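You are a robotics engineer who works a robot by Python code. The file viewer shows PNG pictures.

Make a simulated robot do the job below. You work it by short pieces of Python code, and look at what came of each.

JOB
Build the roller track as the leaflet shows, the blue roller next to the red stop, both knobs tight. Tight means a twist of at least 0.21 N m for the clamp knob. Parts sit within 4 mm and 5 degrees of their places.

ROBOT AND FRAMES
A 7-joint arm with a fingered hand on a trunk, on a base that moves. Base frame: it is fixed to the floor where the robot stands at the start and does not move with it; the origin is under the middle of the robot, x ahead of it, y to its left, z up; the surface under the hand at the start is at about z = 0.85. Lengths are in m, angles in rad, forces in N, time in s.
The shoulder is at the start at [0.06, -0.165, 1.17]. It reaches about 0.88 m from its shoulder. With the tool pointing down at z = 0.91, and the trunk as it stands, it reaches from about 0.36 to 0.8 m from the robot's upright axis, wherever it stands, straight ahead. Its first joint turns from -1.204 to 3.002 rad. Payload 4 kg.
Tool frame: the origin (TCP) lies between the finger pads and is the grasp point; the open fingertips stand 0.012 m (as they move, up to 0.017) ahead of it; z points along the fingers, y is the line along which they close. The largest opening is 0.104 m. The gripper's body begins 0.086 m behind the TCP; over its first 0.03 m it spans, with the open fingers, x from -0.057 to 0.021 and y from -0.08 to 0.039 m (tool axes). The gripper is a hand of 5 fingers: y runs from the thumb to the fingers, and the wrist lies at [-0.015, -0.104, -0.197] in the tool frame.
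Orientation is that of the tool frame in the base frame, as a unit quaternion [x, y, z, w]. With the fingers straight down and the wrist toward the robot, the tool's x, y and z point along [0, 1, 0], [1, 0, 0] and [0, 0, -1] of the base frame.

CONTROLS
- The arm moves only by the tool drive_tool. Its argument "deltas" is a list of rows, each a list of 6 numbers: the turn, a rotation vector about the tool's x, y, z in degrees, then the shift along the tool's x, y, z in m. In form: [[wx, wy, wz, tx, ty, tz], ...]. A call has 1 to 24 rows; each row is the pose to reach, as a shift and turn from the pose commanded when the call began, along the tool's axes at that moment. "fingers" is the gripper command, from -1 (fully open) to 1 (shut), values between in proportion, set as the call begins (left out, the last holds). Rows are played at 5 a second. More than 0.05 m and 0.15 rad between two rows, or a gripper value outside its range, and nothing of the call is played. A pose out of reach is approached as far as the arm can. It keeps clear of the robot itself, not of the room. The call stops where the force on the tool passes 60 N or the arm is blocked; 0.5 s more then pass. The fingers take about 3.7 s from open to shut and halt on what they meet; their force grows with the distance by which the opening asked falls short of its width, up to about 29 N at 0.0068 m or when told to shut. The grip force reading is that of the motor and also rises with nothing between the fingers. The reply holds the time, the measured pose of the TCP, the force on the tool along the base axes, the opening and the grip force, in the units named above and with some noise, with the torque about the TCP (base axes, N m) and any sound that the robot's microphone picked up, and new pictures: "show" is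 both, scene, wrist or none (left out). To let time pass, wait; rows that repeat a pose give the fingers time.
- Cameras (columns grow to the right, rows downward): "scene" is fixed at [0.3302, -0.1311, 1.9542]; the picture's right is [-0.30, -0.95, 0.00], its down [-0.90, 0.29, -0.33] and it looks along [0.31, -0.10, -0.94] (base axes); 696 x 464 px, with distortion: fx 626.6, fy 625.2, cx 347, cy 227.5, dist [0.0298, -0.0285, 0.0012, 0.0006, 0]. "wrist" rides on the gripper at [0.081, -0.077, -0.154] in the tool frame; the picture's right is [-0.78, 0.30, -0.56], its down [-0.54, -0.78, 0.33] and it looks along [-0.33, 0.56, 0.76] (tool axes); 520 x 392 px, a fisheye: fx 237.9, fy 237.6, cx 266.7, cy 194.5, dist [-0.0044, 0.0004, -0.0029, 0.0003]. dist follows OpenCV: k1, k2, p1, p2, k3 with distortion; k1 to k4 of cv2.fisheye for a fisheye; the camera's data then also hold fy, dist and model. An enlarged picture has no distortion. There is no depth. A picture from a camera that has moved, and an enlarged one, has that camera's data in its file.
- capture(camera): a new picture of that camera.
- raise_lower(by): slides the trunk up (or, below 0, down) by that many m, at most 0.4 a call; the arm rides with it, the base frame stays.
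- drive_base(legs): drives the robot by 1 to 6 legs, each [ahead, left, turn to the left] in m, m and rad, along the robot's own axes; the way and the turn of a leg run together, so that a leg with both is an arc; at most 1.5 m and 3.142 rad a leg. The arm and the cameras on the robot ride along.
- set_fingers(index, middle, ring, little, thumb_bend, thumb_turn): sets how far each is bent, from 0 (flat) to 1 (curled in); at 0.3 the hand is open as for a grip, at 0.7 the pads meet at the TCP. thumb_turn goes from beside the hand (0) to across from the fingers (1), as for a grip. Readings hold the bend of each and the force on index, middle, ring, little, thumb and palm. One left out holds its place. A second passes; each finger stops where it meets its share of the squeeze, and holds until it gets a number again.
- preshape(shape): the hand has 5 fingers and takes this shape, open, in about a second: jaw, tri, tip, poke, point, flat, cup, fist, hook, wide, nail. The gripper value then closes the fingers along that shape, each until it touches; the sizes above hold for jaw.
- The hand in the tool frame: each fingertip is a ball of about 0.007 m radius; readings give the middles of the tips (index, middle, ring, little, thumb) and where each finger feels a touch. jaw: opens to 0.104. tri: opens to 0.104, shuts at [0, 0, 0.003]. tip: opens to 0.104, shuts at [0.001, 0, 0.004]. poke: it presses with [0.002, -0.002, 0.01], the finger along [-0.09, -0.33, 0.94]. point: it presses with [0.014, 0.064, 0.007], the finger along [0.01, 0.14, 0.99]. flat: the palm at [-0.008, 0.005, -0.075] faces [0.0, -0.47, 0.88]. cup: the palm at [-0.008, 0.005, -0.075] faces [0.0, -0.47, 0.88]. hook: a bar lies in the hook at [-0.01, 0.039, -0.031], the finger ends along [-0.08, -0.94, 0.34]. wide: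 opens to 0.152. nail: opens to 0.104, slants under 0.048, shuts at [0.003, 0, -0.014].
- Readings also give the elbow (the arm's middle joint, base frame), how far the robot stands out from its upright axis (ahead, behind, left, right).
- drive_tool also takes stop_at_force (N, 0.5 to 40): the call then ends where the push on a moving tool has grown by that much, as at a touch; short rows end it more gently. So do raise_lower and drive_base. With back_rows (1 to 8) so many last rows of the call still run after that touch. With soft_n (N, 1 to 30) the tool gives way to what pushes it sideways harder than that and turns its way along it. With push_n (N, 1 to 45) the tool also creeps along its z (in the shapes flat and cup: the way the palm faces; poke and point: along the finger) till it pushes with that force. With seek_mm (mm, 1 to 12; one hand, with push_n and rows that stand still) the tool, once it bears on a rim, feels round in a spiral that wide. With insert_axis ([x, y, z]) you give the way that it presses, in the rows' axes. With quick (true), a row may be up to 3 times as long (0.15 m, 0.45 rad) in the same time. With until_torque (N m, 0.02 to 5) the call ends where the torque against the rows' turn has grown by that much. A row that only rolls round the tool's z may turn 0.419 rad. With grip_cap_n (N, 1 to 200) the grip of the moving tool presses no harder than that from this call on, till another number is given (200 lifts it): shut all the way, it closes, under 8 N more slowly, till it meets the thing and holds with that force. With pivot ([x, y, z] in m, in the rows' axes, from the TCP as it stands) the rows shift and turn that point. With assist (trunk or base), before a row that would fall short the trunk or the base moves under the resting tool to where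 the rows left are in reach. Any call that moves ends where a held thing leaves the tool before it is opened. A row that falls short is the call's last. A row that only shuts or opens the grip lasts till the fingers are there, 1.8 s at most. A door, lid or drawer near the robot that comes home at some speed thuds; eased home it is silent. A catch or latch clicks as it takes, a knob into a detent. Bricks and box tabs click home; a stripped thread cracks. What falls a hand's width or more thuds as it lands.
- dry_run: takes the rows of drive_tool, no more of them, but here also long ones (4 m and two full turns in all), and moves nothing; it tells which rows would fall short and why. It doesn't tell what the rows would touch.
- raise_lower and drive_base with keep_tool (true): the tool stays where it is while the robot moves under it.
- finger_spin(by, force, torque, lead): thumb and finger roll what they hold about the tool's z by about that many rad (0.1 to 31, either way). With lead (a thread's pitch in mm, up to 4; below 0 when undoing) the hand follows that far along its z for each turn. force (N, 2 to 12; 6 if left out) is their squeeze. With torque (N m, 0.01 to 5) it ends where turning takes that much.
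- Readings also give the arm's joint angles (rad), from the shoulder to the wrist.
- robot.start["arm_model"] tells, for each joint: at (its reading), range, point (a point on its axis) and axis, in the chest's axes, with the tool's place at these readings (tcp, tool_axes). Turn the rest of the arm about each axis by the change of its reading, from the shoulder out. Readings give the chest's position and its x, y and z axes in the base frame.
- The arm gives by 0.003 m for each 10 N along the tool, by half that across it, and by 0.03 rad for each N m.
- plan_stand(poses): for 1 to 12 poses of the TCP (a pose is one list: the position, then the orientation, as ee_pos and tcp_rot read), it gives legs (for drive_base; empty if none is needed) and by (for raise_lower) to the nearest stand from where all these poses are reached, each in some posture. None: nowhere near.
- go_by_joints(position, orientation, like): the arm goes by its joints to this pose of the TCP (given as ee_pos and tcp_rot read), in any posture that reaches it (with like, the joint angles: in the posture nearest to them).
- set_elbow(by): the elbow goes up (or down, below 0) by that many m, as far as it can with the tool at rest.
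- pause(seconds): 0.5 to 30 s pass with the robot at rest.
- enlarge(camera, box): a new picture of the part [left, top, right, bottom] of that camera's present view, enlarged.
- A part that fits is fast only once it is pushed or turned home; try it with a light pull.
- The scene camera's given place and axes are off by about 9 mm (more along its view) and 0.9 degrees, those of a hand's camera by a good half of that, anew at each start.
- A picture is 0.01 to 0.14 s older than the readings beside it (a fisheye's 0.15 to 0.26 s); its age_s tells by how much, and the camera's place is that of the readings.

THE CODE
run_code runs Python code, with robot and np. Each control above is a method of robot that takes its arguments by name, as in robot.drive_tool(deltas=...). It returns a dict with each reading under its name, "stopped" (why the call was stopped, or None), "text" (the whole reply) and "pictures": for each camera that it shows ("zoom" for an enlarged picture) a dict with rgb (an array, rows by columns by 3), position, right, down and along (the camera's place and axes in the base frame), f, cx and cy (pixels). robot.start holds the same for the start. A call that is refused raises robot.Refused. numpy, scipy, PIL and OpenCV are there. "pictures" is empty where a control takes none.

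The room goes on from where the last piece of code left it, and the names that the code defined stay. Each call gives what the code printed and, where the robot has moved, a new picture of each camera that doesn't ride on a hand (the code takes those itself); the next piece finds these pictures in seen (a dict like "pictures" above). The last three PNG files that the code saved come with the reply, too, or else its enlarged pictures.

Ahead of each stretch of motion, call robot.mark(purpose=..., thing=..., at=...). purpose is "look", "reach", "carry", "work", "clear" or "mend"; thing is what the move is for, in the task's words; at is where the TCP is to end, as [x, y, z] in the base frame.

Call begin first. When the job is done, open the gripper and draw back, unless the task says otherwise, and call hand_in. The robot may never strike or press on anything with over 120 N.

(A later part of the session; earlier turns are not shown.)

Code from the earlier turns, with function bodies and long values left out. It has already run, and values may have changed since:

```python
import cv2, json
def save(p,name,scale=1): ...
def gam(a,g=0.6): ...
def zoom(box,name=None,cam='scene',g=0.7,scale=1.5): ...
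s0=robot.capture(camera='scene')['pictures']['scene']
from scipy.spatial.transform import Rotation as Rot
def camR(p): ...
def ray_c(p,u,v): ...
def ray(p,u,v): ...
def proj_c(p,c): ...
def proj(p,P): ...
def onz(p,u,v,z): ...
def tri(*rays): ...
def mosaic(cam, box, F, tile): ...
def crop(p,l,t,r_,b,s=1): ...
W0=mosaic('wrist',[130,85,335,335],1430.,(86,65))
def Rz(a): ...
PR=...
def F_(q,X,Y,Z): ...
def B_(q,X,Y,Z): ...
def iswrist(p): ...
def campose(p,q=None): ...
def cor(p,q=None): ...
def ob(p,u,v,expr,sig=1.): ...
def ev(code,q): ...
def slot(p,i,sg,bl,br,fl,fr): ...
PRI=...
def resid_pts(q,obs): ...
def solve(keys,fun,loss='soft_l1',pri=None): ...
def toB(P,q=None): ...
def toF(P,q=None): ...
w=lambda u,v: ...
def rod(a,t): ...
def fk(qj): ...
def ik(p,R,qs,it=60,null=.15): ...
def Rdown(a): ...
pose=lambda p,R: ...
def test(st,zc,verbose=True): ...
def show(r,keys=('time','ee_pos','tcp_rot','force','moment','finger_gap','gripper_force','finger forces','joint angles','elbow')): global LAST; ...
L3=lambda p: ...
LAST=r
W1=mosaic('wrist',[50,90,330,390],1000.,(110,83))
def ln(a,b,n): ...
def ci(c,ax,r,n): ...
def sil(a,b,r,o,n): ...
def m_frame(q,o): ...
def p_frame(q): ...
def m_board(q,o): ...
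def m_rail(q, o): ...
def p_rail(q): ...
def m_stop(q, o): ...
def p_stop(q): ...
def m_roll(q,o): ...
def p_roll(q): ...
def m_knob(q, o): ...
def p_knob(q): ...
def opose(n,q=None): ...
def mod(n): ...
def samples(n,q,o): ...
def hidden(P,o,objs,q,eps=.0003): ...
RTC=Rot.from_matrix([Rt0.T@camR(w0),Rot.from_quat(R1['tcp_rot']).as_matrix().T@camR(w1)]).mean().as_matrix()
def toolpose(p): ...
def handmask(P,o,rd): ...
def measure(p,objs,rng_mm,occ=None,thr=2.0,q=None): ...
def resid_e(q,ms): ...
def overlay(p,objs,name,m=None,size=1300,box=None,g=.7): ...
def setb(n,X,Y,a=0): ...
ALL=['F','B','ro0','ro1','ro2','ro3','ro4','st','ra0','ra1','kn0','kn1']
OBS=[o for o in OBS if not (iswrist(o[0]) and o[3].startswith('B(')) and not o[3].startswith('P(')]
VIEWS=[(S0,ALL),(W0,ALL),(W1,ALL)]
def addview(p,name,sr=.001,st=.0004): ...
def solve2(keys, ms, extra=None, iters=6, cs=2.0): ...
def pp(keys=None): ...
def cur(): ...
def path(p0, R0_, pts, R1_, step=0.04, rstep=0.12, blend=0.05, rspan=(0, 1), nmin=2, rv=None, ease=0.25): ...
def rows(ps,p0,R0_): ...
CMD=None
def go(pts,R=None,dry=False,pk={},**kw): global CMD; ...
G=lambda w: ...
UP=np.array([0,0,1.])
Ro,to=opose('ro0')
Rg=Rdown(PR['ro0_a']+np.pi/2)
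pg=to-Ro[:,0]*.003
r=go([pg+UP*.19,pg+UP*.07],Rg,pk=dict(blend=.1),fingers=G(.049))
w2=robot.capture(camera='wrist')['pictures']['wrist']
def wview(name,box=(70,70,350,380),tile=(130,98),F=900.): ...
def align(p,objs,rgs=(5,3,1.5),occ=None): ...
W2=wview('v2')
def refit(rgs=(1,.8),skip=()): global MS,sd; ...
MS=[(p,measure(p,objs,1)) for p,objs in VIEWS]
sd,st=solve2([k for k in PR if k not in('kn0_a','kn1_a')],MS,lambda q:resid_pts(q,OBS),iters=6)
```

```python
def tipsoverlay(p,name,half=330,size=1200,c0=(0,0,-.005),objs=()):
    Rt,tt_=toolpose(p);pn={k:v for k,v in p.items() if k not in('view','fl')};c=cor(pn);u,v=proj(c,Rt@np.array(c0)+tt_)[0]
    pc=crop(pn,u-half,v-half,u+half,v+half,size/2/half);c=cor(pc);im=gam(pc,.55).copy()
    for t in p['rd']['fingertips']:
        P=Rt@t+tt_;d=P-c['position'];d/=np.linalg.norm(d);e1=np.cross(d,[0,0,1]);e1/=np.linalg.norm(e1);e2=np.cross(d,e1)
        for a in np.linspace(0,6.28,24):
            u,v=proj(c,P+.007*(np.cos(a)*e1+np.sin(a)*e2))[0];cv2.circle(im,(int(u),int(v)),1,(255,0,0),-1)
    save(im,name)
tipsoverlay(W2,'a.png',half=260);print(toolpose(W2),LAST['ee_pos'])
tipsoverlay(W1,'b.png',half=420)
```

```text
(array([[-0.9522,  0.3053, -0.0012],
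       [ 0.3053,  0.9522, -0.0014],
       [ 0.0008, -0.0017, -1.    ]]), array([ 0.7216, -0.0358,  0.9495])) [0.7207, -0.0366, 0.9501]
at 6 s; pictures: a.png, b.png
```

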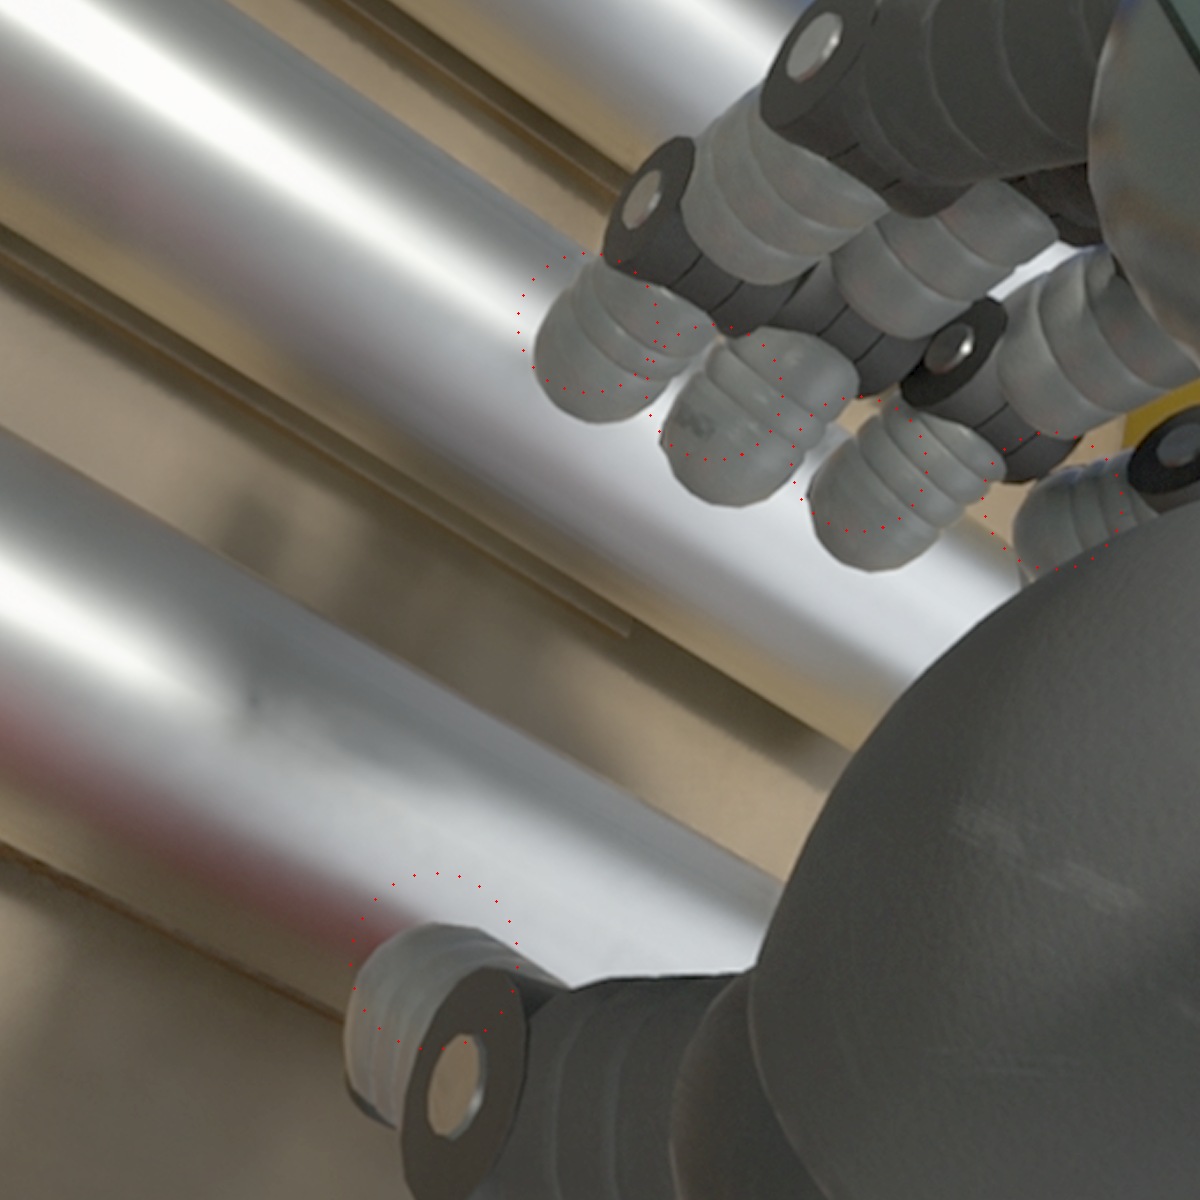

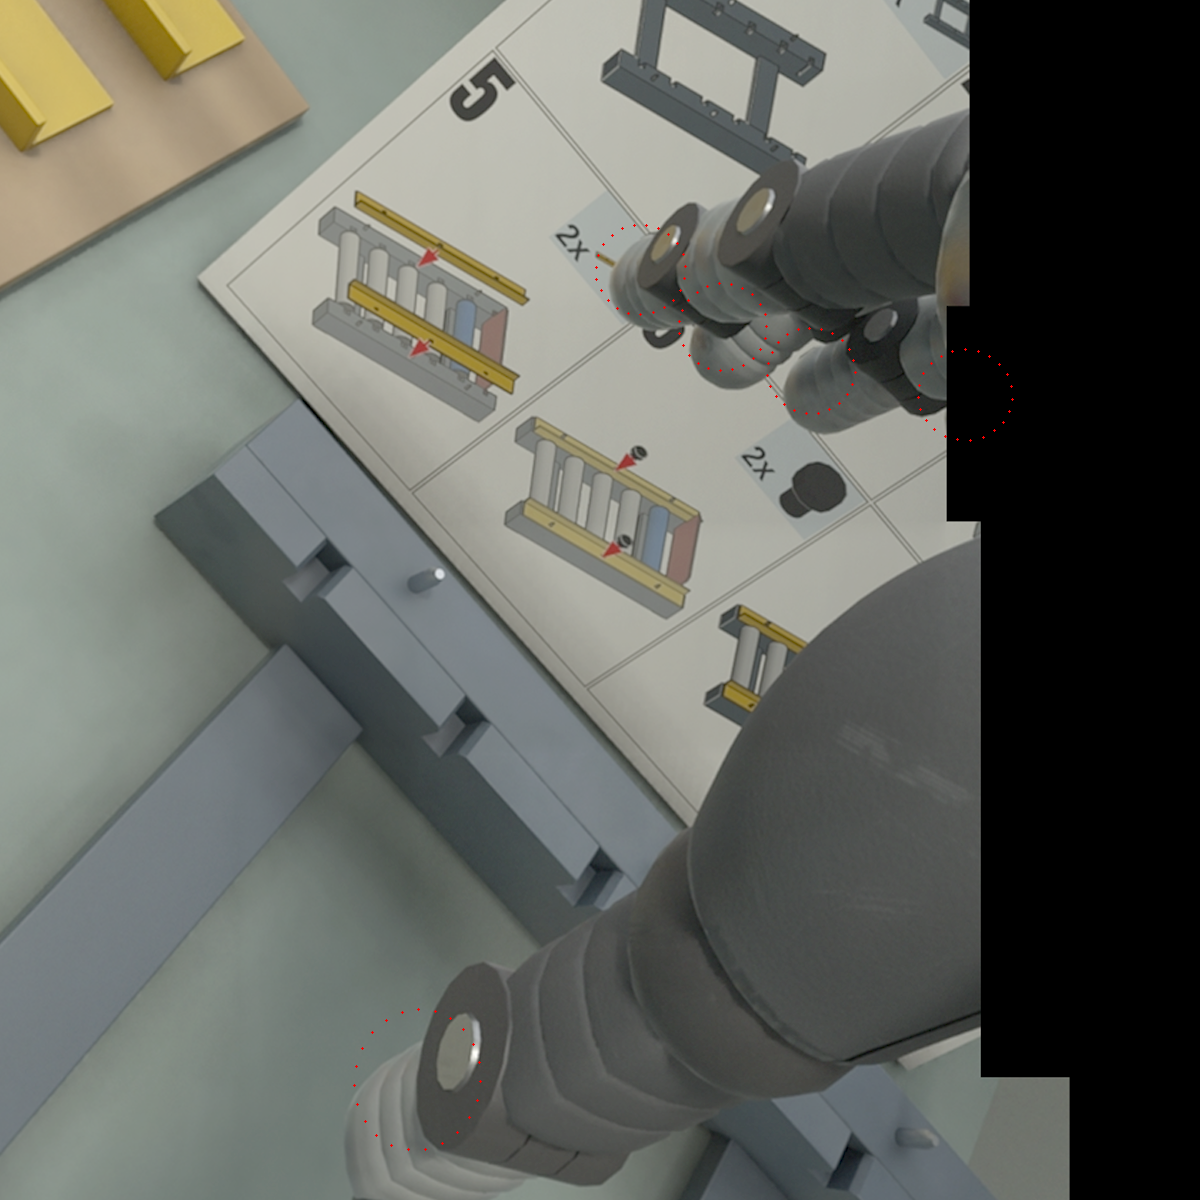

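```python
for p in(W0,W1,W2):
    Rt=Rot.from_quat(p['rd']['tcp_rot']).as_matrix();Rc=toolpose(p)[0]
    print(Rt.T@(p['position']-p['rd']['ee_pos']),Rc.T@(p['position']-p['rd']['ee_pos']),Rot.from_matrix(Rt.T@camR(p)@RTC.T).as_rotvec()*1e3)
r=robot.capture(camera='wrist');print(r['text'],r['taken'],r['pictures']['wrist']['position'],w2['position'],W2['position'])
print(LAST['text'])
```

```text
[ 0.0819 -0.079  -0.1532] [ 0.082  -0.079  -0.1531] [ 0.3107  0.095  -1.549 ]
[ 0.0821 -0.0783 -0.1539] [ 0.082  -0.0784 -0.154 ] [-0.3107 -0.095   1.549 ]
[ 0.0821 -0.0777 -0.1523] [ 0.0813 -0.078  -0.1526] [-0.854  -2.8887  5.003 ]
taken  [ 0.6197 -0.0858  1.1029] [ 0.6197 -0.0858  1.1029] [ 0.6197 -0.0858  1.1029]
time: 5.8
ee_pos: [0.7207, -0.0366, 0.9501]
tcp_rot: [0.152, 0.988, -0.001, -0.002]
force: [0.0, 0.1, -0.1]
moment: [-0.03, -0.01, -0.01]
finger_gap: 0.0495
gripper_force: 0.1
shape: jaw
bend: [0.52, 0.51, 0.51, 0.51, 0.5, 1.0]
finger forces: [0.0, 0.0, 0.0, 0.0, 0.1, 0.0]
fingertips: [[0.0059, 0.0307, 0.0041], [-0.0105, 0.0325, 0.0041], [-0.0272, 0.0324, -0.0002], [-0.0434, 0.0341, -0.0119], [-0.0001, -0.0328, 0.0032]]
joint angles: [-1.155, 2.475, 0.942, 1.792, 2.054, -0.539, -0.351]
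elbow: [0.5423, -0.39, 1.2722]
joints allow a turn about the tool's z of: [0.175, -0.349]
trunk travel left (down, up): [-0.665, 0.245]
robot x, y, heading: [0.1899, -0.0616, 0.101]
stands out: [0.601, 0.24, 0.24, 0.445]
chest position: [0.1911, -0.0626, 1.1702]
chest axes: [[0.995, 0.1, -0.0028], [-0.0999, 0.995, 0.0023], [0.003, -0.002, 1.0]]
at 6 s; pictures: none, as the robot has not moved
```

```python
RTC=Rot.from_matrix([Rot.from_quat(p['rd']['tcp_rot']).as_matrix().T@camR(p) for p in(W0,W1,W2)]).mean().as_matrix()
PTC=np.mean([(camR(p)@RTC.T).T@(p['position']-p['rd']['ee_pos']) for p in(W0,W1,W2)],0);print(PTC)
PTC_old=np.array([0.0819,-0.079,-0.1532]);RTC_old=np.array([[-0.7755,-0.5366,-0.3328],[0.2975,-0.7754,0.5571],[-0.5569,0.333,0.7609]])
TIP=[]
for p,half,pts in[(W2,260,{0:(600,356),1:(730,438),2:(874,508),4:(433,1012)}),(W1,420,{0:(654,287),1:(734,346),2:(826,392),4:(411,1135)})]:
    Rt=camR(p)@RTC_old.T;tt_=p['position']-Rt@PTC_old;pn={k:v for k,v in p.items() if k not in('view','fl')};u,v=proj(cor(pn),Rt@np.array([0,0,-.005])+tt_)[0]
    for i,uv in pts.items(): TIP.append((np.array(p['rd']['fingertips'][i]),ray_c(p,u-half+uv[0]*half/600,v-half+uv[1]*half/600),.0006 if p is W2 else .001))
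def resid_tip(q):
    o=PTC+RTC@[q['wc3'],q['wc4'],q['wc5']];R=RTC@Rot.from_rotvec([q['wc0'],q['wc1'],q['wc2']]).as_matrix();out=[]
    for P,d,s in TIP: c=(P-o)@R;out.append((c-d*(c@d))/s)
    return np.array(out)
for v in('v1','v2'):
    for i in range(6): PRI[f'{v}_{i}']=(0,.002 if i<3 else .001)
for i in range(3): PRI[f'v0_{i}']=(0,.003)
extra=lambda q:np.r_[resid_pts(q,OBS).ravel(),resid_tip(q).ravel()]
sd,st=solve2([k for k in PR if k not in('kn0_a','kn1_a')],MS,extra,iters=15);print(st)
pp([k for k in PR if k[:2] in('zt','fx','fy','fa','wc','sc','v0','v1','v2') or k in('L','pit','a','ro0_x','ro0_y','ro0_a')]);print(resid_tip(PR))
def truetool(p):
    o,R=campose(p);Rn=R@Rot.from_rotvec([PR['wc0'],PR['wc1'],PR['wc2']]).as_matrix().T;on=o-Rn@[PR['wc3'],PR['wc4'],PR['wc5']];Rt=Rn@RTC.T
    return Rt,on-Rt@PTC
Rt,tt_=truetool(W2);Ro,to=opose('ro0');print('roller in tool',Rt.T@(to-tt_),Rt.T@Ro[:,0],tt_)
```

```text
[ 0.082  -0.0783 -0.1531]
(3332, 0.4, 0.95)
zt=0.8556±0.0023, fx=0.6040±0.0014, fy=-0.4810±0.0016, fa=-0.2242±0.0028, L=0.2000±0.0009, a=0.1301, pit=0.0681, sc0=0.0045, sc1=-0.0073±0.0010, sc2=-0.0029±0.0027, sc3=-0.0022±0.0012, sc4=0.0021±0.0009, sc5=-0.0046±0.0033, wc0=0.0015±0.0018, wc1=-0.0026±0.0015, wc2=-0.0085±0.0023, wc3=-0.0027, wc4=-0.0024, wc5=0.0019±0.0012, ro0_x=0.7205±0.0013, ro0_y=-0.0369±0.0009, ro0_a=-0.2947±0.0028, v0_0=-0.0009±0.0013, v0_1=0.0009±0.0013, v0_2=0.0002±0.0013, v0_3=0.0014±0.0011, v0_4=-0.0020±0.0010, v0_5=0.0007±0.0008, v1_0=-0.0005±0.0012, v1_1=-0.0011±0.0012, v1_2=-0.0009±0.0013, v1_3=-0.0009±0.0008, v1_4=0.0012±0.0008, v1_5=0.0003±0.0008, v2_0=-0.0013±0.0012, v2_1=0.0007±0.0013, v2_2=0.0008±0.0013, v2_3=0.0006±0.0008, v2_4=-0.0008±0.0008, v2_5=-0.0005±0.0009
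[[-0.15    0.2802 -0.0101]
 [-0.4259 -1.6049  0.1912]
 [ 0.0965 -1.0149  0.1132]
 [ 0.9102  0.6266 -0.1894]
 [-0.645   0.4242  0.0664]
 [-0.14    0.389   0.0203]
 [-0.5059  0.204   0.0919]
 [ 0.7524 -0.5481  0.3733]]
roller in tool [0.0012 0.0001 0.0672] [-0.9999  0.0131 -0.002 ] [ 0.7218 -0.0372  0.9488]
at 6 s; pictures: none, as the robot has not moved
```

```python
robot.mark(purpose='reach',thing='grey roller',at=L3(to+UP*.001))
r=show(robot.raise_lower(by=-.066,stop_at_force=8));CMD=None
w=robot.capture(camera='wrist')['pictures']['wrist']; save(gam(w,.7),'a.png',2)
Rt,tt_=truetool(w);print('roller in tool',Rt.T@(to-tt_),Rt.T@Ro[:,0],tt_)
```

```text
stopped: None | time: 10.7 | ee_pos: [0.719, -0.0376, 0.8841] | tcp_rot: [0.15, 0.989, 0.002, -0.001] | force: [0.6, -2.6, 2.6] | moment: [0.09, -0.06, -0.07] | finger_gap: 0.0482 | gripper_force: 0.0 | finger forces: [0.1, 3.4, 0.0, 0.0, 0.0, 0.1] | joint angles: [-1.148, 2.477, 0.932, 1.792, 2.079, -0.531, -0.377] | elbow: [0.5425, -0.3887, 1.2085]
  + ['touch: [-, [-0.0108, 0.0505, -0.0027], -, -, -]']
roller in tool [-0.0019  0.0004  0.0034] [-1.      0.0054 -0.0025] [ 0.7186 -0.0368  0.885 ]
at 11 s; pictures: scene, a.png
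```

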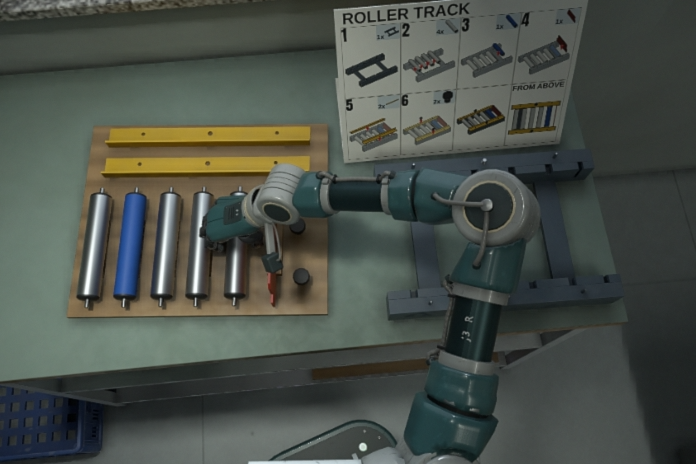

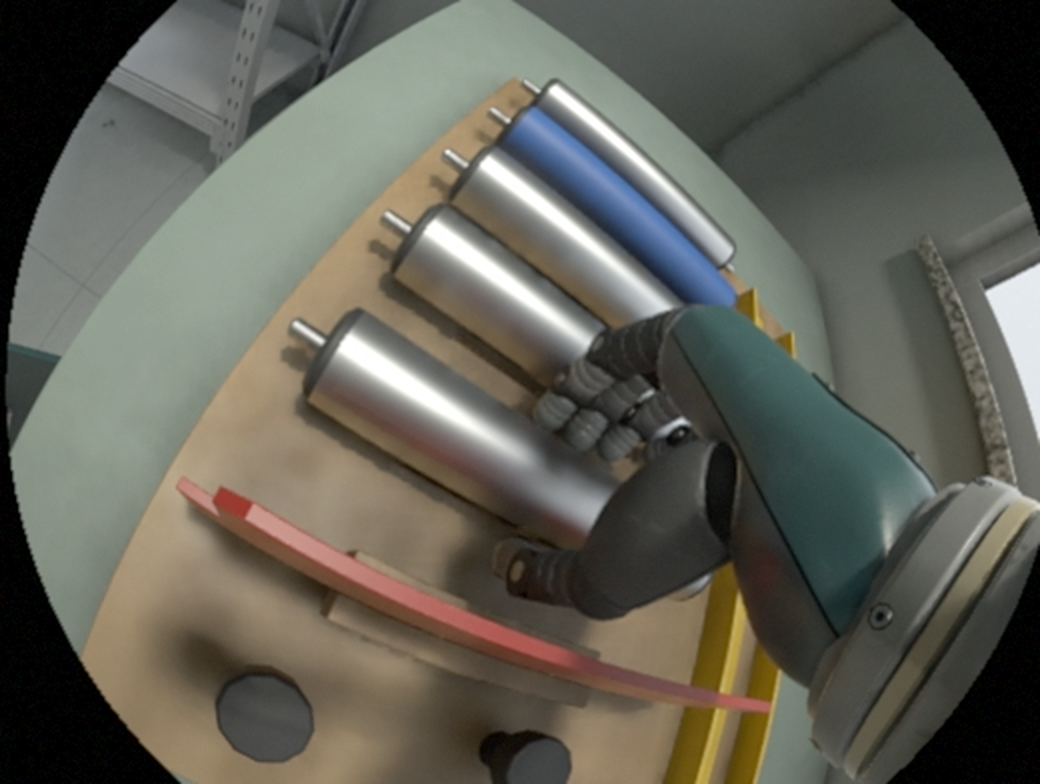

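```python
Z6=[0,0,0,0,0,0]
r=show(robot.drive_tool(deltas=[Z6],fingers=1,grip_cap_n=20));print(r['fingertips'])
w=robot.capture(camera='wrist')['pictures']['wrist']; save(gam(w,.7),'a.png',2)
```

```text
stopped: None | time: 12.2 | ee_pos: [0.7201, -0.037, 0.8824] | tcp_rot: [0.148, 0.989, 0.0, -0.002] | force: [0.2, 1.2, 0.7] | moment: [0.0, 0.0, 0.06] | finger_gap: 0.0316 | gripper_force: 19.5 | finger forces: [9.0, 6.2, 3.1, 0.2, 16.9, 0.0] | joint angles: [-1.152, 2.478, 0.934, 1.789, 2.08, -0.534, -0.384] | elbow: [0.5426, -0.387, 1.2059]
  + ['mean force: [0.32, 0.57, 0.43]', 'touch: [[0.0069, 0.0178, 0.0026], [-0.0109, 0.0182, 0.0031], [-0.0257, 0.0174, 0.0002], -, [-0.0002, -0.0195, 0.003]]', "joints allow a turn about the tool's z of: [0.175, -0.349]"]
[[0.006, 0.0217, 0.0036], [-0.0115, 0.0232, 0.0038], [-0.0269, 0.0232, 0.0004], [-0.0435, 0.0192, -0.012], [-0.0006, -0.0234, 0.003]]
at 12 s; pictures: scene, a.png
```

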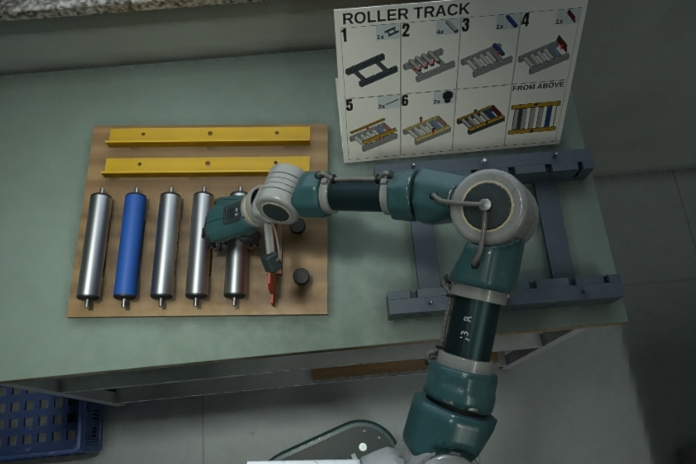

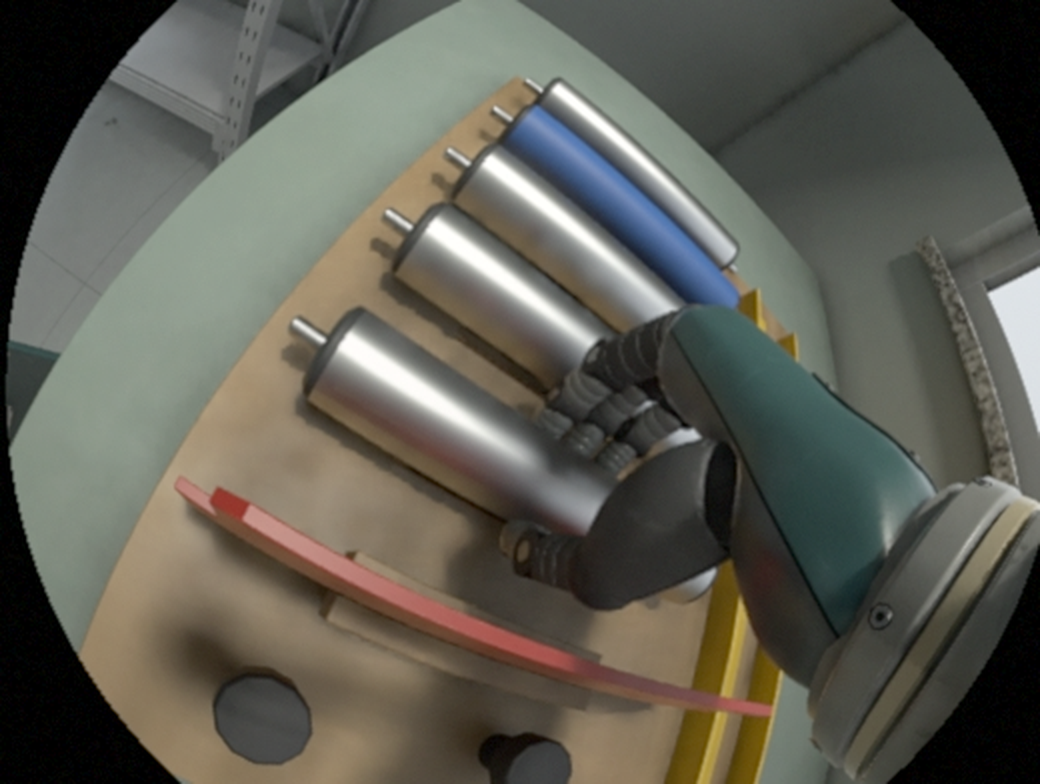

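```python
def slotpos(i): return F_(PR,0,PR['s1']-i*PR['pit'],PR['H']-PR['sd']+.004)
Rt,tt_=truetool(w);Ro,to=opose('ro0');HR,Ht=Rt.T@Ro,Rt.T@(to-tt_);print(Ht,HR[:,0])
Rf=Rdown(PR['fa']+np.pi/2);pf=slotpos(3)-Rf@Ht;p0=cur()[0]
way=[p0+UP*.135,np.r_[pf[:2],p0[2]+.135],pf+UP*.035]
ps=path(p0,cur()[1],way,Rf,blend=.05,rspan=(.2,.85));d=robot.dry_run(deltas=rows(ps,*cur()));print(len(ps),d['text'])
if d['text'].startswith('every row'):
    robot.mark(purpose='carry',thing='grey roller',at=L3(pf))
    r=go(way,Rf,pk=dict(blend=.05,rspan=(.2,.85)))
    w=robot.capture(camera='wrist')['pictures']['wrist']; save(gam(w,.7),'a.png',2)
```

```text
[-0.0005 -0.0009  0.0017] [-1.      0.0021 -0.0009]
23 every row is in reach
fingertips at the last pose, as now bent (base frame): [[0.589, -0.505, 0.932], [0.606, -0.508, 0.932], [0.621, -0.512, 0.935], [0.636, -0.519, 0.948], [0.585, -0.551, 0.933]]
stopped: None | time: 17.3 | ee_pos: [0.5901, -0.5273, 0.9357] | tcp_rot: [0.113, 0.994, 0.001, 0.002] | force: [-0.3, 0.1, -2.6] | moment: [-0.02, 0.04, -0.03] | finger_gap: 0.0302 | gripper_force: 20.2 | finger forces: [9.5, 5.7, 3.4, 0.1, 18.6, 0.0] | joint angles: [-0.71, 1.384, 0.984, 1.466, 2.047, -1.728, -1.379] | elbow: [0.2761, -0.5533, 1.0604]
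  + ['touch: [[0.0061, 0.0176, 0.0029], [-0.0114, 0.0182, 0.0043], [-0.0276, 0.0171, 0.002], -, [0.0004, -0.0202, 0.0035]]', "joints allow a turn about the tool's z of: [2.967, -1.745]"]
  rows 23 off mm [-2.8  0.5 -0. ] mrad [ 1.5 -4.2 -2.2]
at 17 s; pictures: scene, a.png
```

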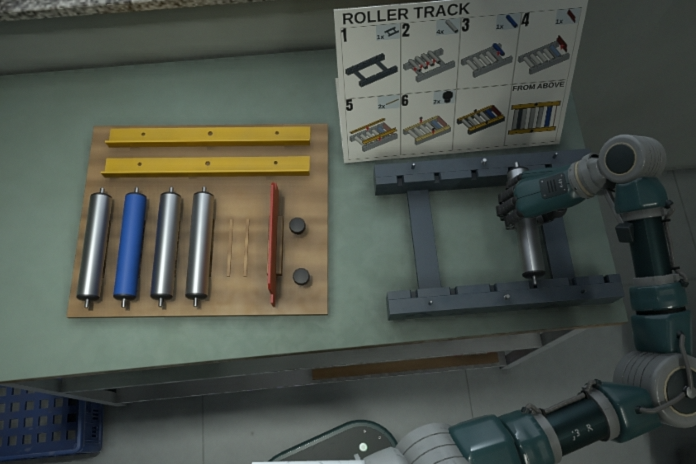

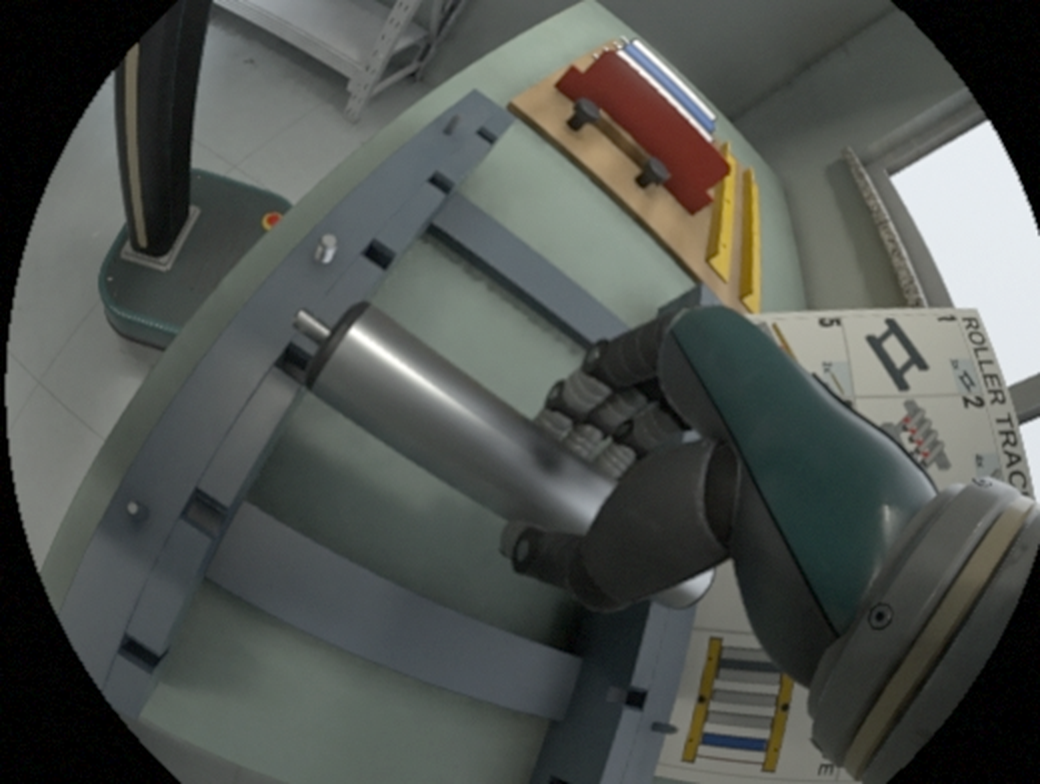

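```python
def sview(pts,m=12):
    uv=proj(cor(s0),np.array(pts));l,t=np.maximum(uv.min(0)-m,0);r_,b=np.minimum(uv.max(0)+m,[696,464])
    if r_-l<116: l=min(max((l+r_)/2-58,0),580);r_=l+116
    if b-t<77: t=min(max((t+b)/2-38,0),387);b=t+77
    p=mosaic('scene',[l,t,r_,b],3760.,(116,77));p['rd']=LAST;return p
def setpose(n,R,t):
    a=np.arctan2(R[1,0],R[0,0]);rv=Rot.from_matrix(Rz(a).T@R).as_rotvec()
    PR.update({n+'_x':t[0],n+'_y':t[1],n+'_z':t[2],n+'_a':a,n+'_r':rv[0],n+'_p':rv[1]})
NV=[2]
def newv(): NV[0]+=1;return f'v{NV[0]}'
def fitheld(n,Wp,Sp,others,rgs=(3,2,1.2,.8),dofs='xyzap',fixed=('F',)):
    keys=[f'{n}_{c}' for c in dofs]+[f"{Wp['view']}_{i}" for i in range(6)]
    for rg in rgs:
        ms=[(p,measure(p,[n]+list(fixed),rg,[n]+others)) for p in(Wp,Sp) if p is not None];s_,st=solve2(keys,ms,cs=max(2,rg*1.5))
    print('fit',st,'sd',np.round([s_[k]*1e3 for k in keys[:len(dofs)]],2),'view',np.round([PR[k]*1e3 for k in keys[len(dofs):]],1))
    R,t=opose(n);Rt,tt_=truetool(Wp);print(n,'in frame mm',toF(t)*1e3,'yaw,pitch,roll mrad',np.round(np.array([PR[n+'_a']-PR['fa'],PR[n+'_p'],PR[n+'_r']])*1e3,1),'in tool',Rt.T@(t-tt_)*1e3)
    return ms
def box_of(p,pts,m=60):
    uv=proj(cor(p),np.array(pts));return (*np.maximum(uv.min(0)-m,0),*np.minimum(uv.max(0)+m,p['rgb'].shape[1::-1]))
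Wp=wview(newv(),box=(50,50,350,385));Rt,tt_=toolpose(Wp);setpose('roH0',Rt@HR,tt_+Rt@Ht)
Sp=sview([F_(PR,x,y,z) for x in(-.14,.14) for y in(-.13,.02) for z in(.05,.1)])
align(Wp,['F'],(5,4,3,2,1),['F','roH0'])
ms=fitheld('roH0',Wp,Sp,['F']);print('target',toF(slotpos(3))*1e3)
overlay(Wp,['F','roH0'],'a.png',ms[0][1]);overlay(Sp,['F','roH0'],'b.png',ms[1][1],size=1100)
```

```text
align (124, 0.76, 0.94) [-0.2  1.5  1.2  3.8 -1.8  0.1]
fit (316, 0.53, 0.91) sd [0.04 0.05 0.1  0.56 1.06] view [ 0.3 -1.   0.8  3.2 -1.9 -0.2]
roH0 in frame mm [ -4.251  -48.4617  78.063 ] yaw,pitch,roll mrad [-31.6   7.1  -0. ] in tool [ 2.4132 -1.1755  1.6902]
target [ -0.     -49.1063  43.4606]
at 17 s; pictures: a.png, b.png
```

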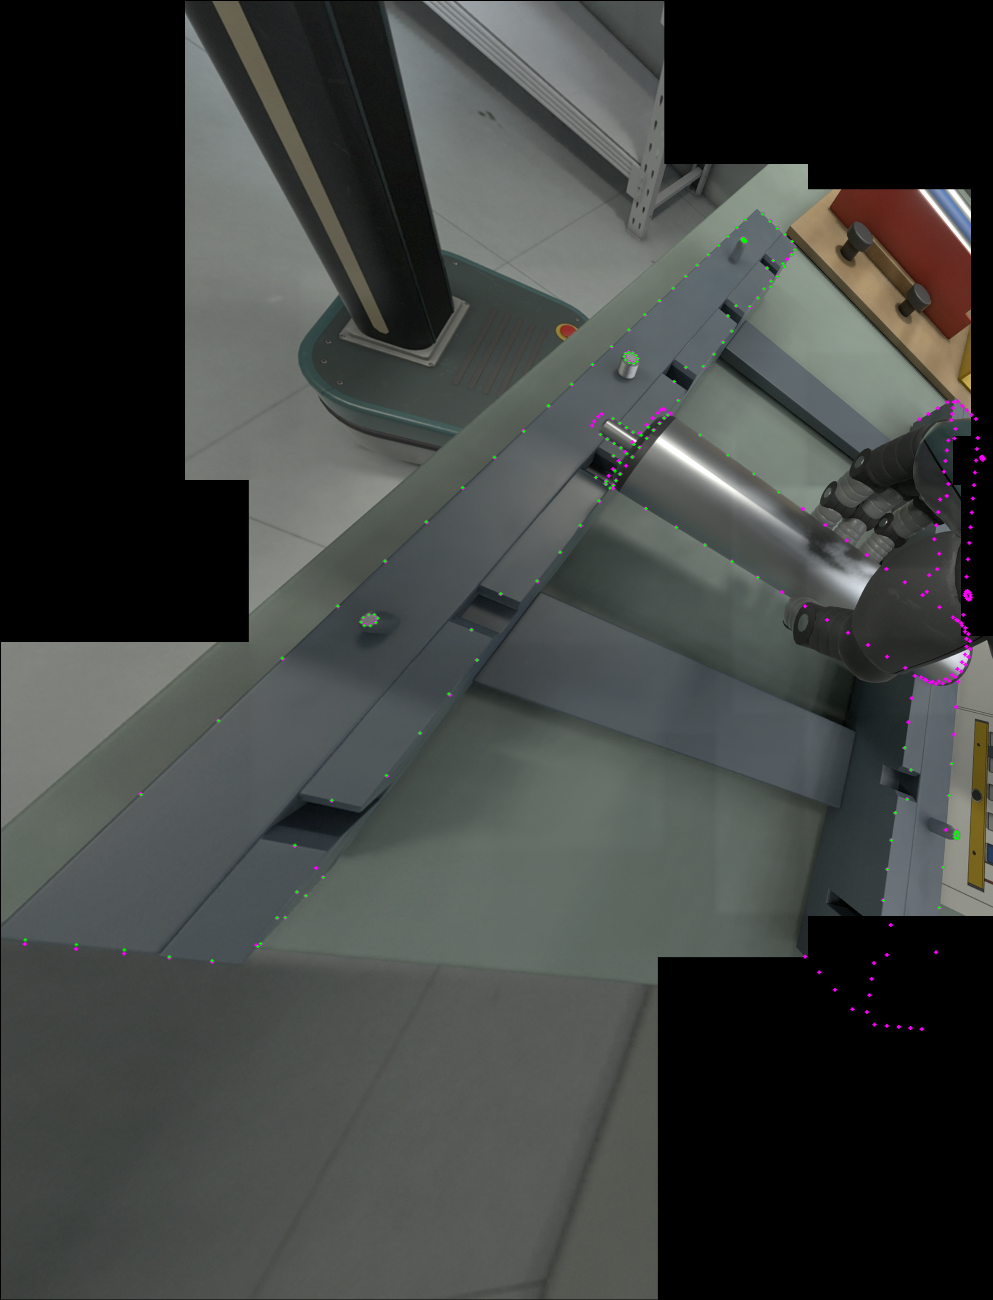

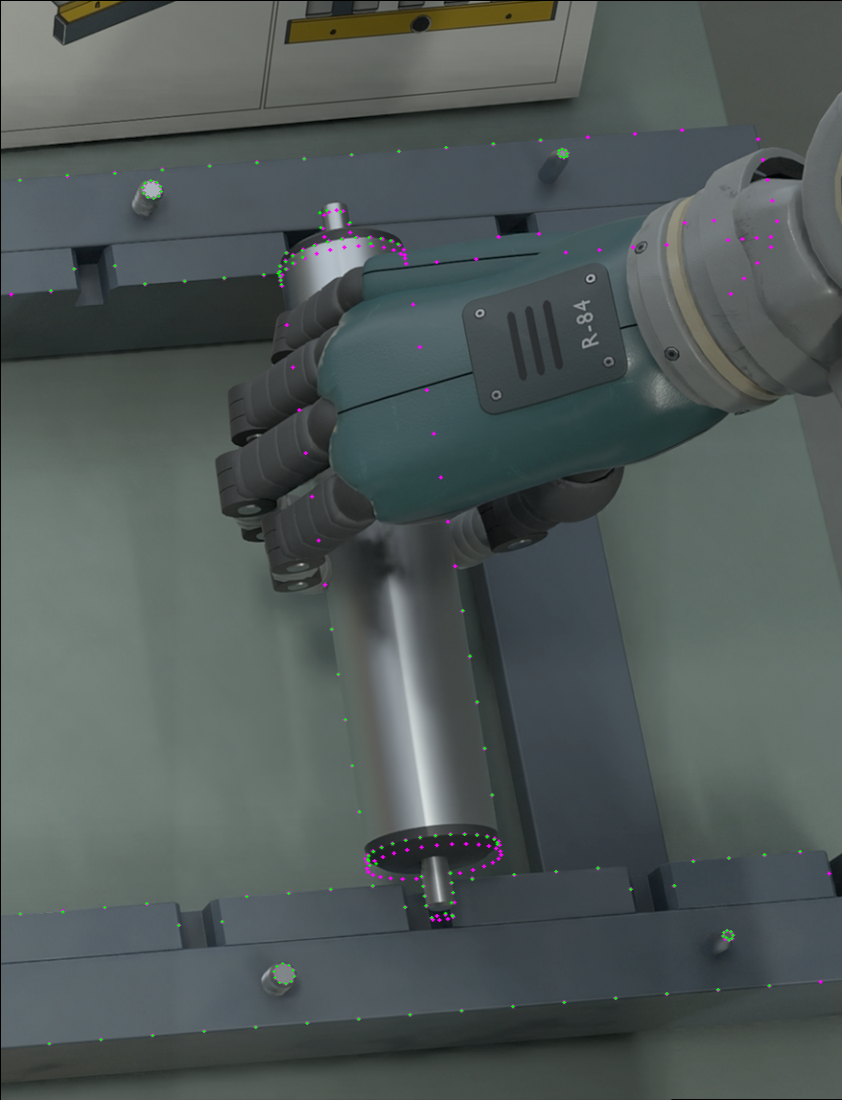

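```python
def score(n,pics,occ):
    s=0
    for p in pics:
        m=measure(p,[n],.7,occ)
        if m: r=resid_e(PR,[(p,m)]);s+=np.exp(-r**2/2).sum()
    return s
def fitheld(n,Wp,Sp,others,rgs=(3,2,1.2,.8),dofs='xyzap',fixed=('F',),shifts=((-.003,0,0),(.003,0,0))):
    pics=[p for p in(Wp,Sp) if p is not None]
    keys=[f'{n}_{c}' for c in dofs]+([f"{Wp['view']}_{i}" for i in range(6)] if Wp else []);occ=[n]+others
    def run(rgs):
        for rg in rgs:
            ms=[(p,measure(p,[n],rg,occ)) for p in pics]+([(Wp,measure(Wp,list(fixed),1,occ))] if Wp else []);s_,st=solve2(keys,ms,cs=max(2,rg*1.5))
        return score(n,pics,occ),{k:PR[k] for k in keys},ms,s_,st
    res=[run(rgs)]
    for sh in shifts:
        PR.update(res[0][1]);d=opose(n)[0]@np.array(sh)
        for c,x in zip('xyz',d):
            if c in dofs: PR[f'{n}_{c}']+=x
        res.append(run((1.2,.8,.8)))
    print('scores',[round(r[0]) for r in res]);_,b,ms,s_,st=max(res,key=lambda r:r[0]);PR.update(b)
    print('fit',st,'sd',np.round([s_[k]*1e3 for k in keys[:len(dofs)]],2),'view',np.round([PR[k]*1e3 for k in keys[len(dofs):]],1))
    R,t=opose(n);print(n,'in frame mm',np.round(toF(t)*1e3,2),'yaw,pitch,roll mrad',np.round(np.array([PR[n+'_a']-PR['fa'],PR.get(n+'_p',0),PR.get(n+'_r',0)])*1e3,1))
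    if Wp: Rt,tt_=truetool(Wp);print('in tool',np.round(Rt.T@(t-tt_)*1e3,2),Rt.T@R[:,0])
    return ms
ms=fitheld('roH0',Wp,Sp,['F'])
VIEWS+=[(Wp,['F','roH0']),(Sp,['F','roH0'])]
for i in range(6): PRI[f'v3_{i}']=(0,.002 if i<3 else .001)
MS=[(p,measure(p,objs,.8)) for p,objs in VIEWS];FIX=('kn0_a','kn1_a','roH0_r')
sd,st=solve2([k for k in PR if k not in FIX],MS,extra,iters=15);print(st)
pp([k for k in PR if k[:2] in('zt','fx','fy','fa','wc','sc','v0','v1','v2','v3') or k in('L','pit','a','ro0_x','ro0_y','ro0_a','oa','ob','wi','wm')])
ms=fitheld('roH0',Wp,Sp,['F'],rgs=(1,.8));R,t=opose('roH0')
overlay(Sp,['F','roH0'],'b.png',ms[1][1],size=900)
```

```text
scores [106, 68, 68]
fit (270, 0.6, 0.88) sd [0.03 0.04 0.09 0.48 0.84] view [ 0.2 -0.9  0.8  3.3 -1.9 -0.2]
roH0 in frame mm [ -1.33 -48.75  77.94] yaw,pitch,roll mrad [-33.8   8.6  -0. ]
in tool [-0.5  -1.45  1.81] [-0.9995 -0.031   0.0099]
(3718, 0.39, 0.95)
zt=0.8567±0.0013, fx=0.6016±0.0009, fy=-0.4801±0.0008, fa=-0.2287±0.0022, L=0.1996, wi=0.1000, wm=0.1142, a=0.1299, pit=0.0679, sc0=0.0044, sc1=-0.0058±0.0008, sc2=0.0013±0.0021, sc3=-0.0035±0.0010, sc4=0.0031±0.0007, sc5=-0.0038±0.0023, wc0=-0.0003±0.0015, wc1=-0.0013±0.0013, wc2=-0.0054±0.0019, wc3=-0.0030, wc4=-0.0027, wc5=0.0013±0.0011, ob=0.0959, oa=0.1127, ro0_x=0.7198±0.0010, ro0_y=-0.0374±0.0009, ro0_a=-0.2992±0.0022, v0_0=-0.0009±0.0011, v0_1=0.0011±0.0011, v0_2=-0.0006±0.0011, v0_3=0.0008±0.0008, v0_4=-0.0011±0.0009, v0_5=0.0004±0.0006, v1_0=-0.0006±0.0011, v1_1=-0.0007±0.0011, v1_2=-0.0016±0.0010, v1_3=-0.0020±0.0006, v1_4=0.0012±0.0007, v1_5=0.0001±0.0006, v2_0=-0.0015±0.0011, v2_1=0.0005±0.0011, v2_2=0.0001±0.0011, v2_3=0.0005±0.0008, v2_4=-0.0008±0.0008, v2_5=-0.0003, v3_0=-0.0001±0.0011, v3_1=-0.0001±0.0011, v3_2=0.0003±0.0011, v3_3=0.0014±0.0008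, v3_4=-0.0003±0.0009, v3_5=0.0001±0.0006
scores [102, 66, 68]
fit (274, 0.54, 0.88) sd [0.03 0.04 0.09 0.49 0.87] view [ 0.1 -0.3  0.4  1.4 -0.4  0.1]
roH0 in frame mm [ -1.3  -48.67  77.76] yaw,pitch,roll mrad [-34.    8.2  -0. ]
in tool [-0.02 -2.    1.07] [-0.9993 -0.0353  0.009 ]
at 17 s; pictures: b.png
```

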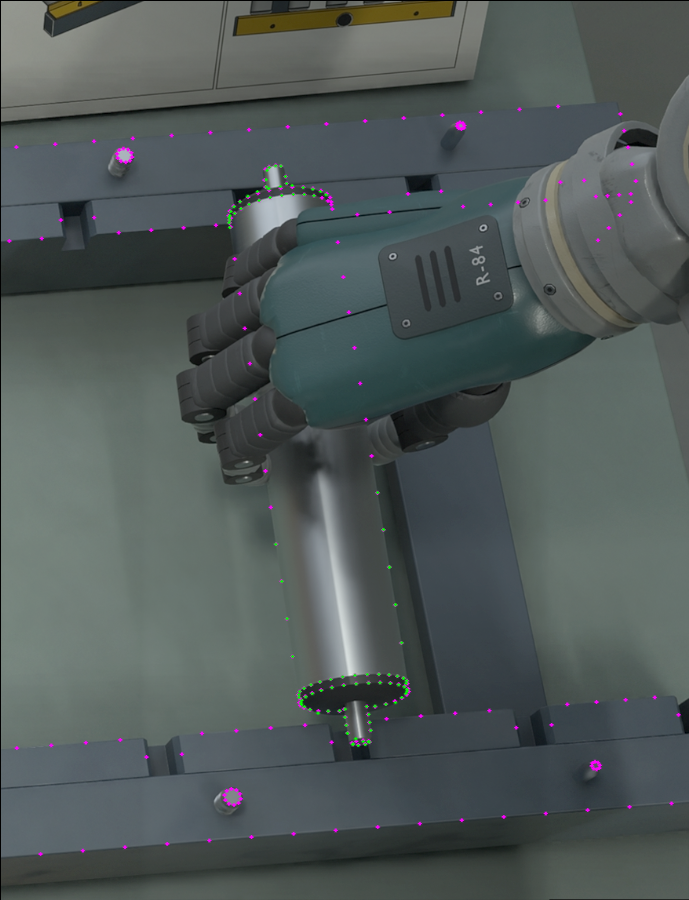

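```python
def moveobj(n,Rt_,pts,**kw):
    # move the tool so that the held thing n (pose as last fitted) goes through pts and ends with orientation Rt_
    p0,R0_=CMD or cur();R,t=opose(n);dR=Rt_@R.T;off=dR@(p0-t);pa,Ra=cur()
    r=go([np.array(p)+off for p in pts],dR@R0_,**kw)
    if r is not None:
        if CMD: setpose(n,Rt_,pts[-1])
        else: pb,Rb=cur();setpose(n,Rt_,pb+dR@(t-pa))
    return r
def look_roll(n,i,others,ov=True,**kw):
    global Wp,Sp
    y=PR['s1']-i*PR['pit']
    Wp=wview(newv(),box=(70,70,330,360));Sp=sview([F_(PR,x,y+d,z) for x in(-.125,.125) for d in(-.04,.04) for z in(.05,.09)])
    align(Wp,['F'],(4,3,2,1),['F',n]+others);ms=fitheld(n,Wp,Sp,['F']+others,**kw);print('target',np.round(toF(slotpos(i))*1e3,2))
    if ov: overlay(Sp,['F',n]+others,'b.png',ms[1][1],size=700)
    return ms
RF=lambda: Rz(PR['fa'])
robot.mark(purpose='carry',thing='grey roller',at=L3(slotpos(3)))
moveobj('roH0',RF(),[slotpos(3)+UP*.017],pk=dict(nmin=3))
ms=look_roll('roH0',3,[])
```

```text
stopped: None | time: 18.4 | ee_pos: [0.5914, -0.5285, 0.9182] | tcp_rot: [0.097, 0.995, 0.0, 0.007] | force: [0.8, 1.2, -2.4] | moment: [0.03, -0.03, 0.01] | finger_gap: 0.0299 | gripper_force: 20.1 | finger forces: [8.2, 5.3, 4.2, 0.0, 17.8, 0.0] | joint angles: [-0.716, 1.377, 0.942, 1.463, 2.047, -1.702, -1.442] | elbow: [0.2752, -0.5563, 1.0571]
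  + ['touch: [[0.0062, 0.0183, 0.0036], [-0.0109, 0.0167, 0.0041], [-0.0271, 0.0166, -0.0005], -, [-0.0003, -0.0207, 0.0035]]', "joints allow a turn about the tool's z of: [3.142, -1.745]"]
  rows 3 off mm [-2.7 -0.2 -0.1] mrad [ 0.5 -6.  -4.2]
align (87, 0.54, 0.97) [-1.8 -1.9 -5.9 -0.4  0.2  0.4]
scores [89, 62, 58]
fit (233, 0.69, 0.88) sd [0.03 0.05 0.1  0.54 0.94] view [-0.9 -1.9 -5.7 -0.5  0.1  0.2]
roH0 in frame mm [  0.38 -49.9   60.7 ] yaw,pitch,roll mrad [20.  -9.8  0. ]
in tool [-0.34 -2.23  1.62] [-0.9999 -0.0091  0.0046]
target [  0.   -49.    43.35]
at 18 s; pictures: scene, b.png
```

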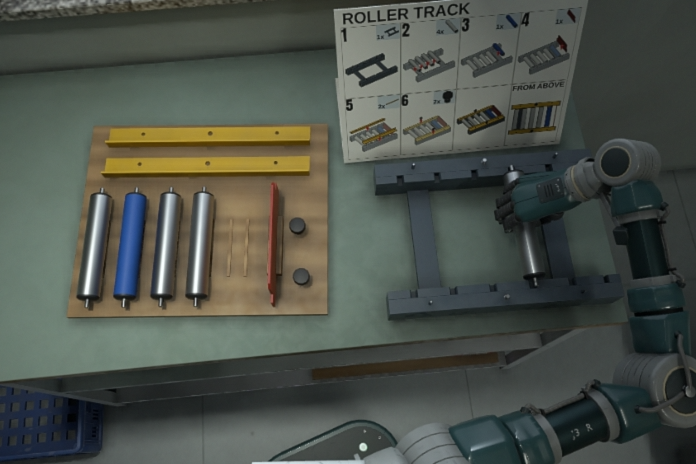

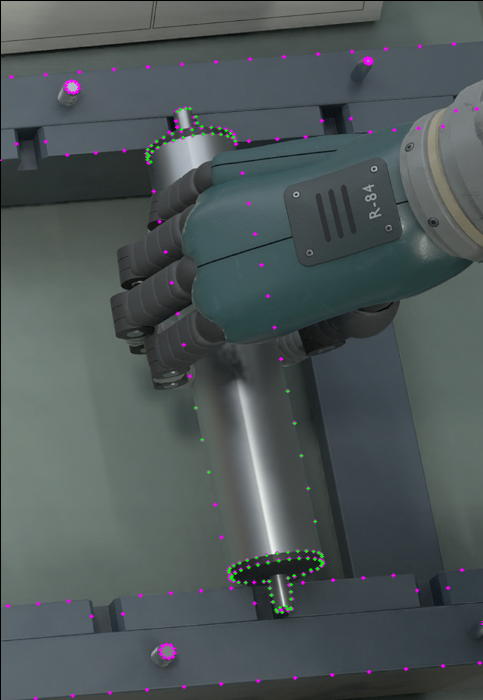

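```python
Rtg=RF()@Rz(.006)@Rot.from_rotvec([0,-.004,0]).as_matrix()
r=moveobj('roH0',Rtg,[slotpos(3)+UP*.012,slotpos(3)-UP*.0003],pk=dict(nmin=4,step=.006),stop_at_force=5)
ms=look_roll('roH0',3,[])
```

```text
stopped: None | time: 19.7 | ee_pos: [0.5914, -0.5279, 0.8992] | tcp_rot: [0.107, 0.994, 0.001, 0.007] | force: [0.4, -1.2, -0.7] | moment: [-0.01, 0.0, -0.03] | finger_gap: 0.0297 | gripper_force: 19.7 | finger forces: [8.7, 5.7, 3.8, 0.0, 18.3, 0.0] | joint angles: [-0.721, 1.363, 0.906, 1.466, 2.042, -1.656, -1.454] | elbow: [0.272, -0.5507, 1.057]
  + ['touch: [[0.0062, 0.0183, 0.0044], [-0.0111, 0.0175, 0.004], [-0.0275, 0.0177, 0.0007], -, [0.0003, -0.0199, 0.003]]', "joints allow a turn about the tool's z of: [3.142, -1.745]"]
  rows 4 off mm [-2.5 -0.5 -1.5] mrad [  1.2 -11.9 -10.3]
align (65, 0.5, 0.95) [-0.5 -3.1 -0.4 -0.7  1.2  1.7]
scores [79, 54, 60]
fit (172, 0.47, 0.92) sd [0.03 0.05 0.11 0.63 1.07] view [ 1.7  0.1 -0.8 -0.3  0.9  1.3]
roH0 in frame mm [  0.68 -48.88  43.44] yaw,pitch,roll mrad [ 4.8  2.4 -0. ]
in tool [-0.43 -1.81  1.5 ] [-0.9998 -0.0097  0.0152]
target [  0.   -49.    43.35]
at 20 s; pictures: scene, b.png
```

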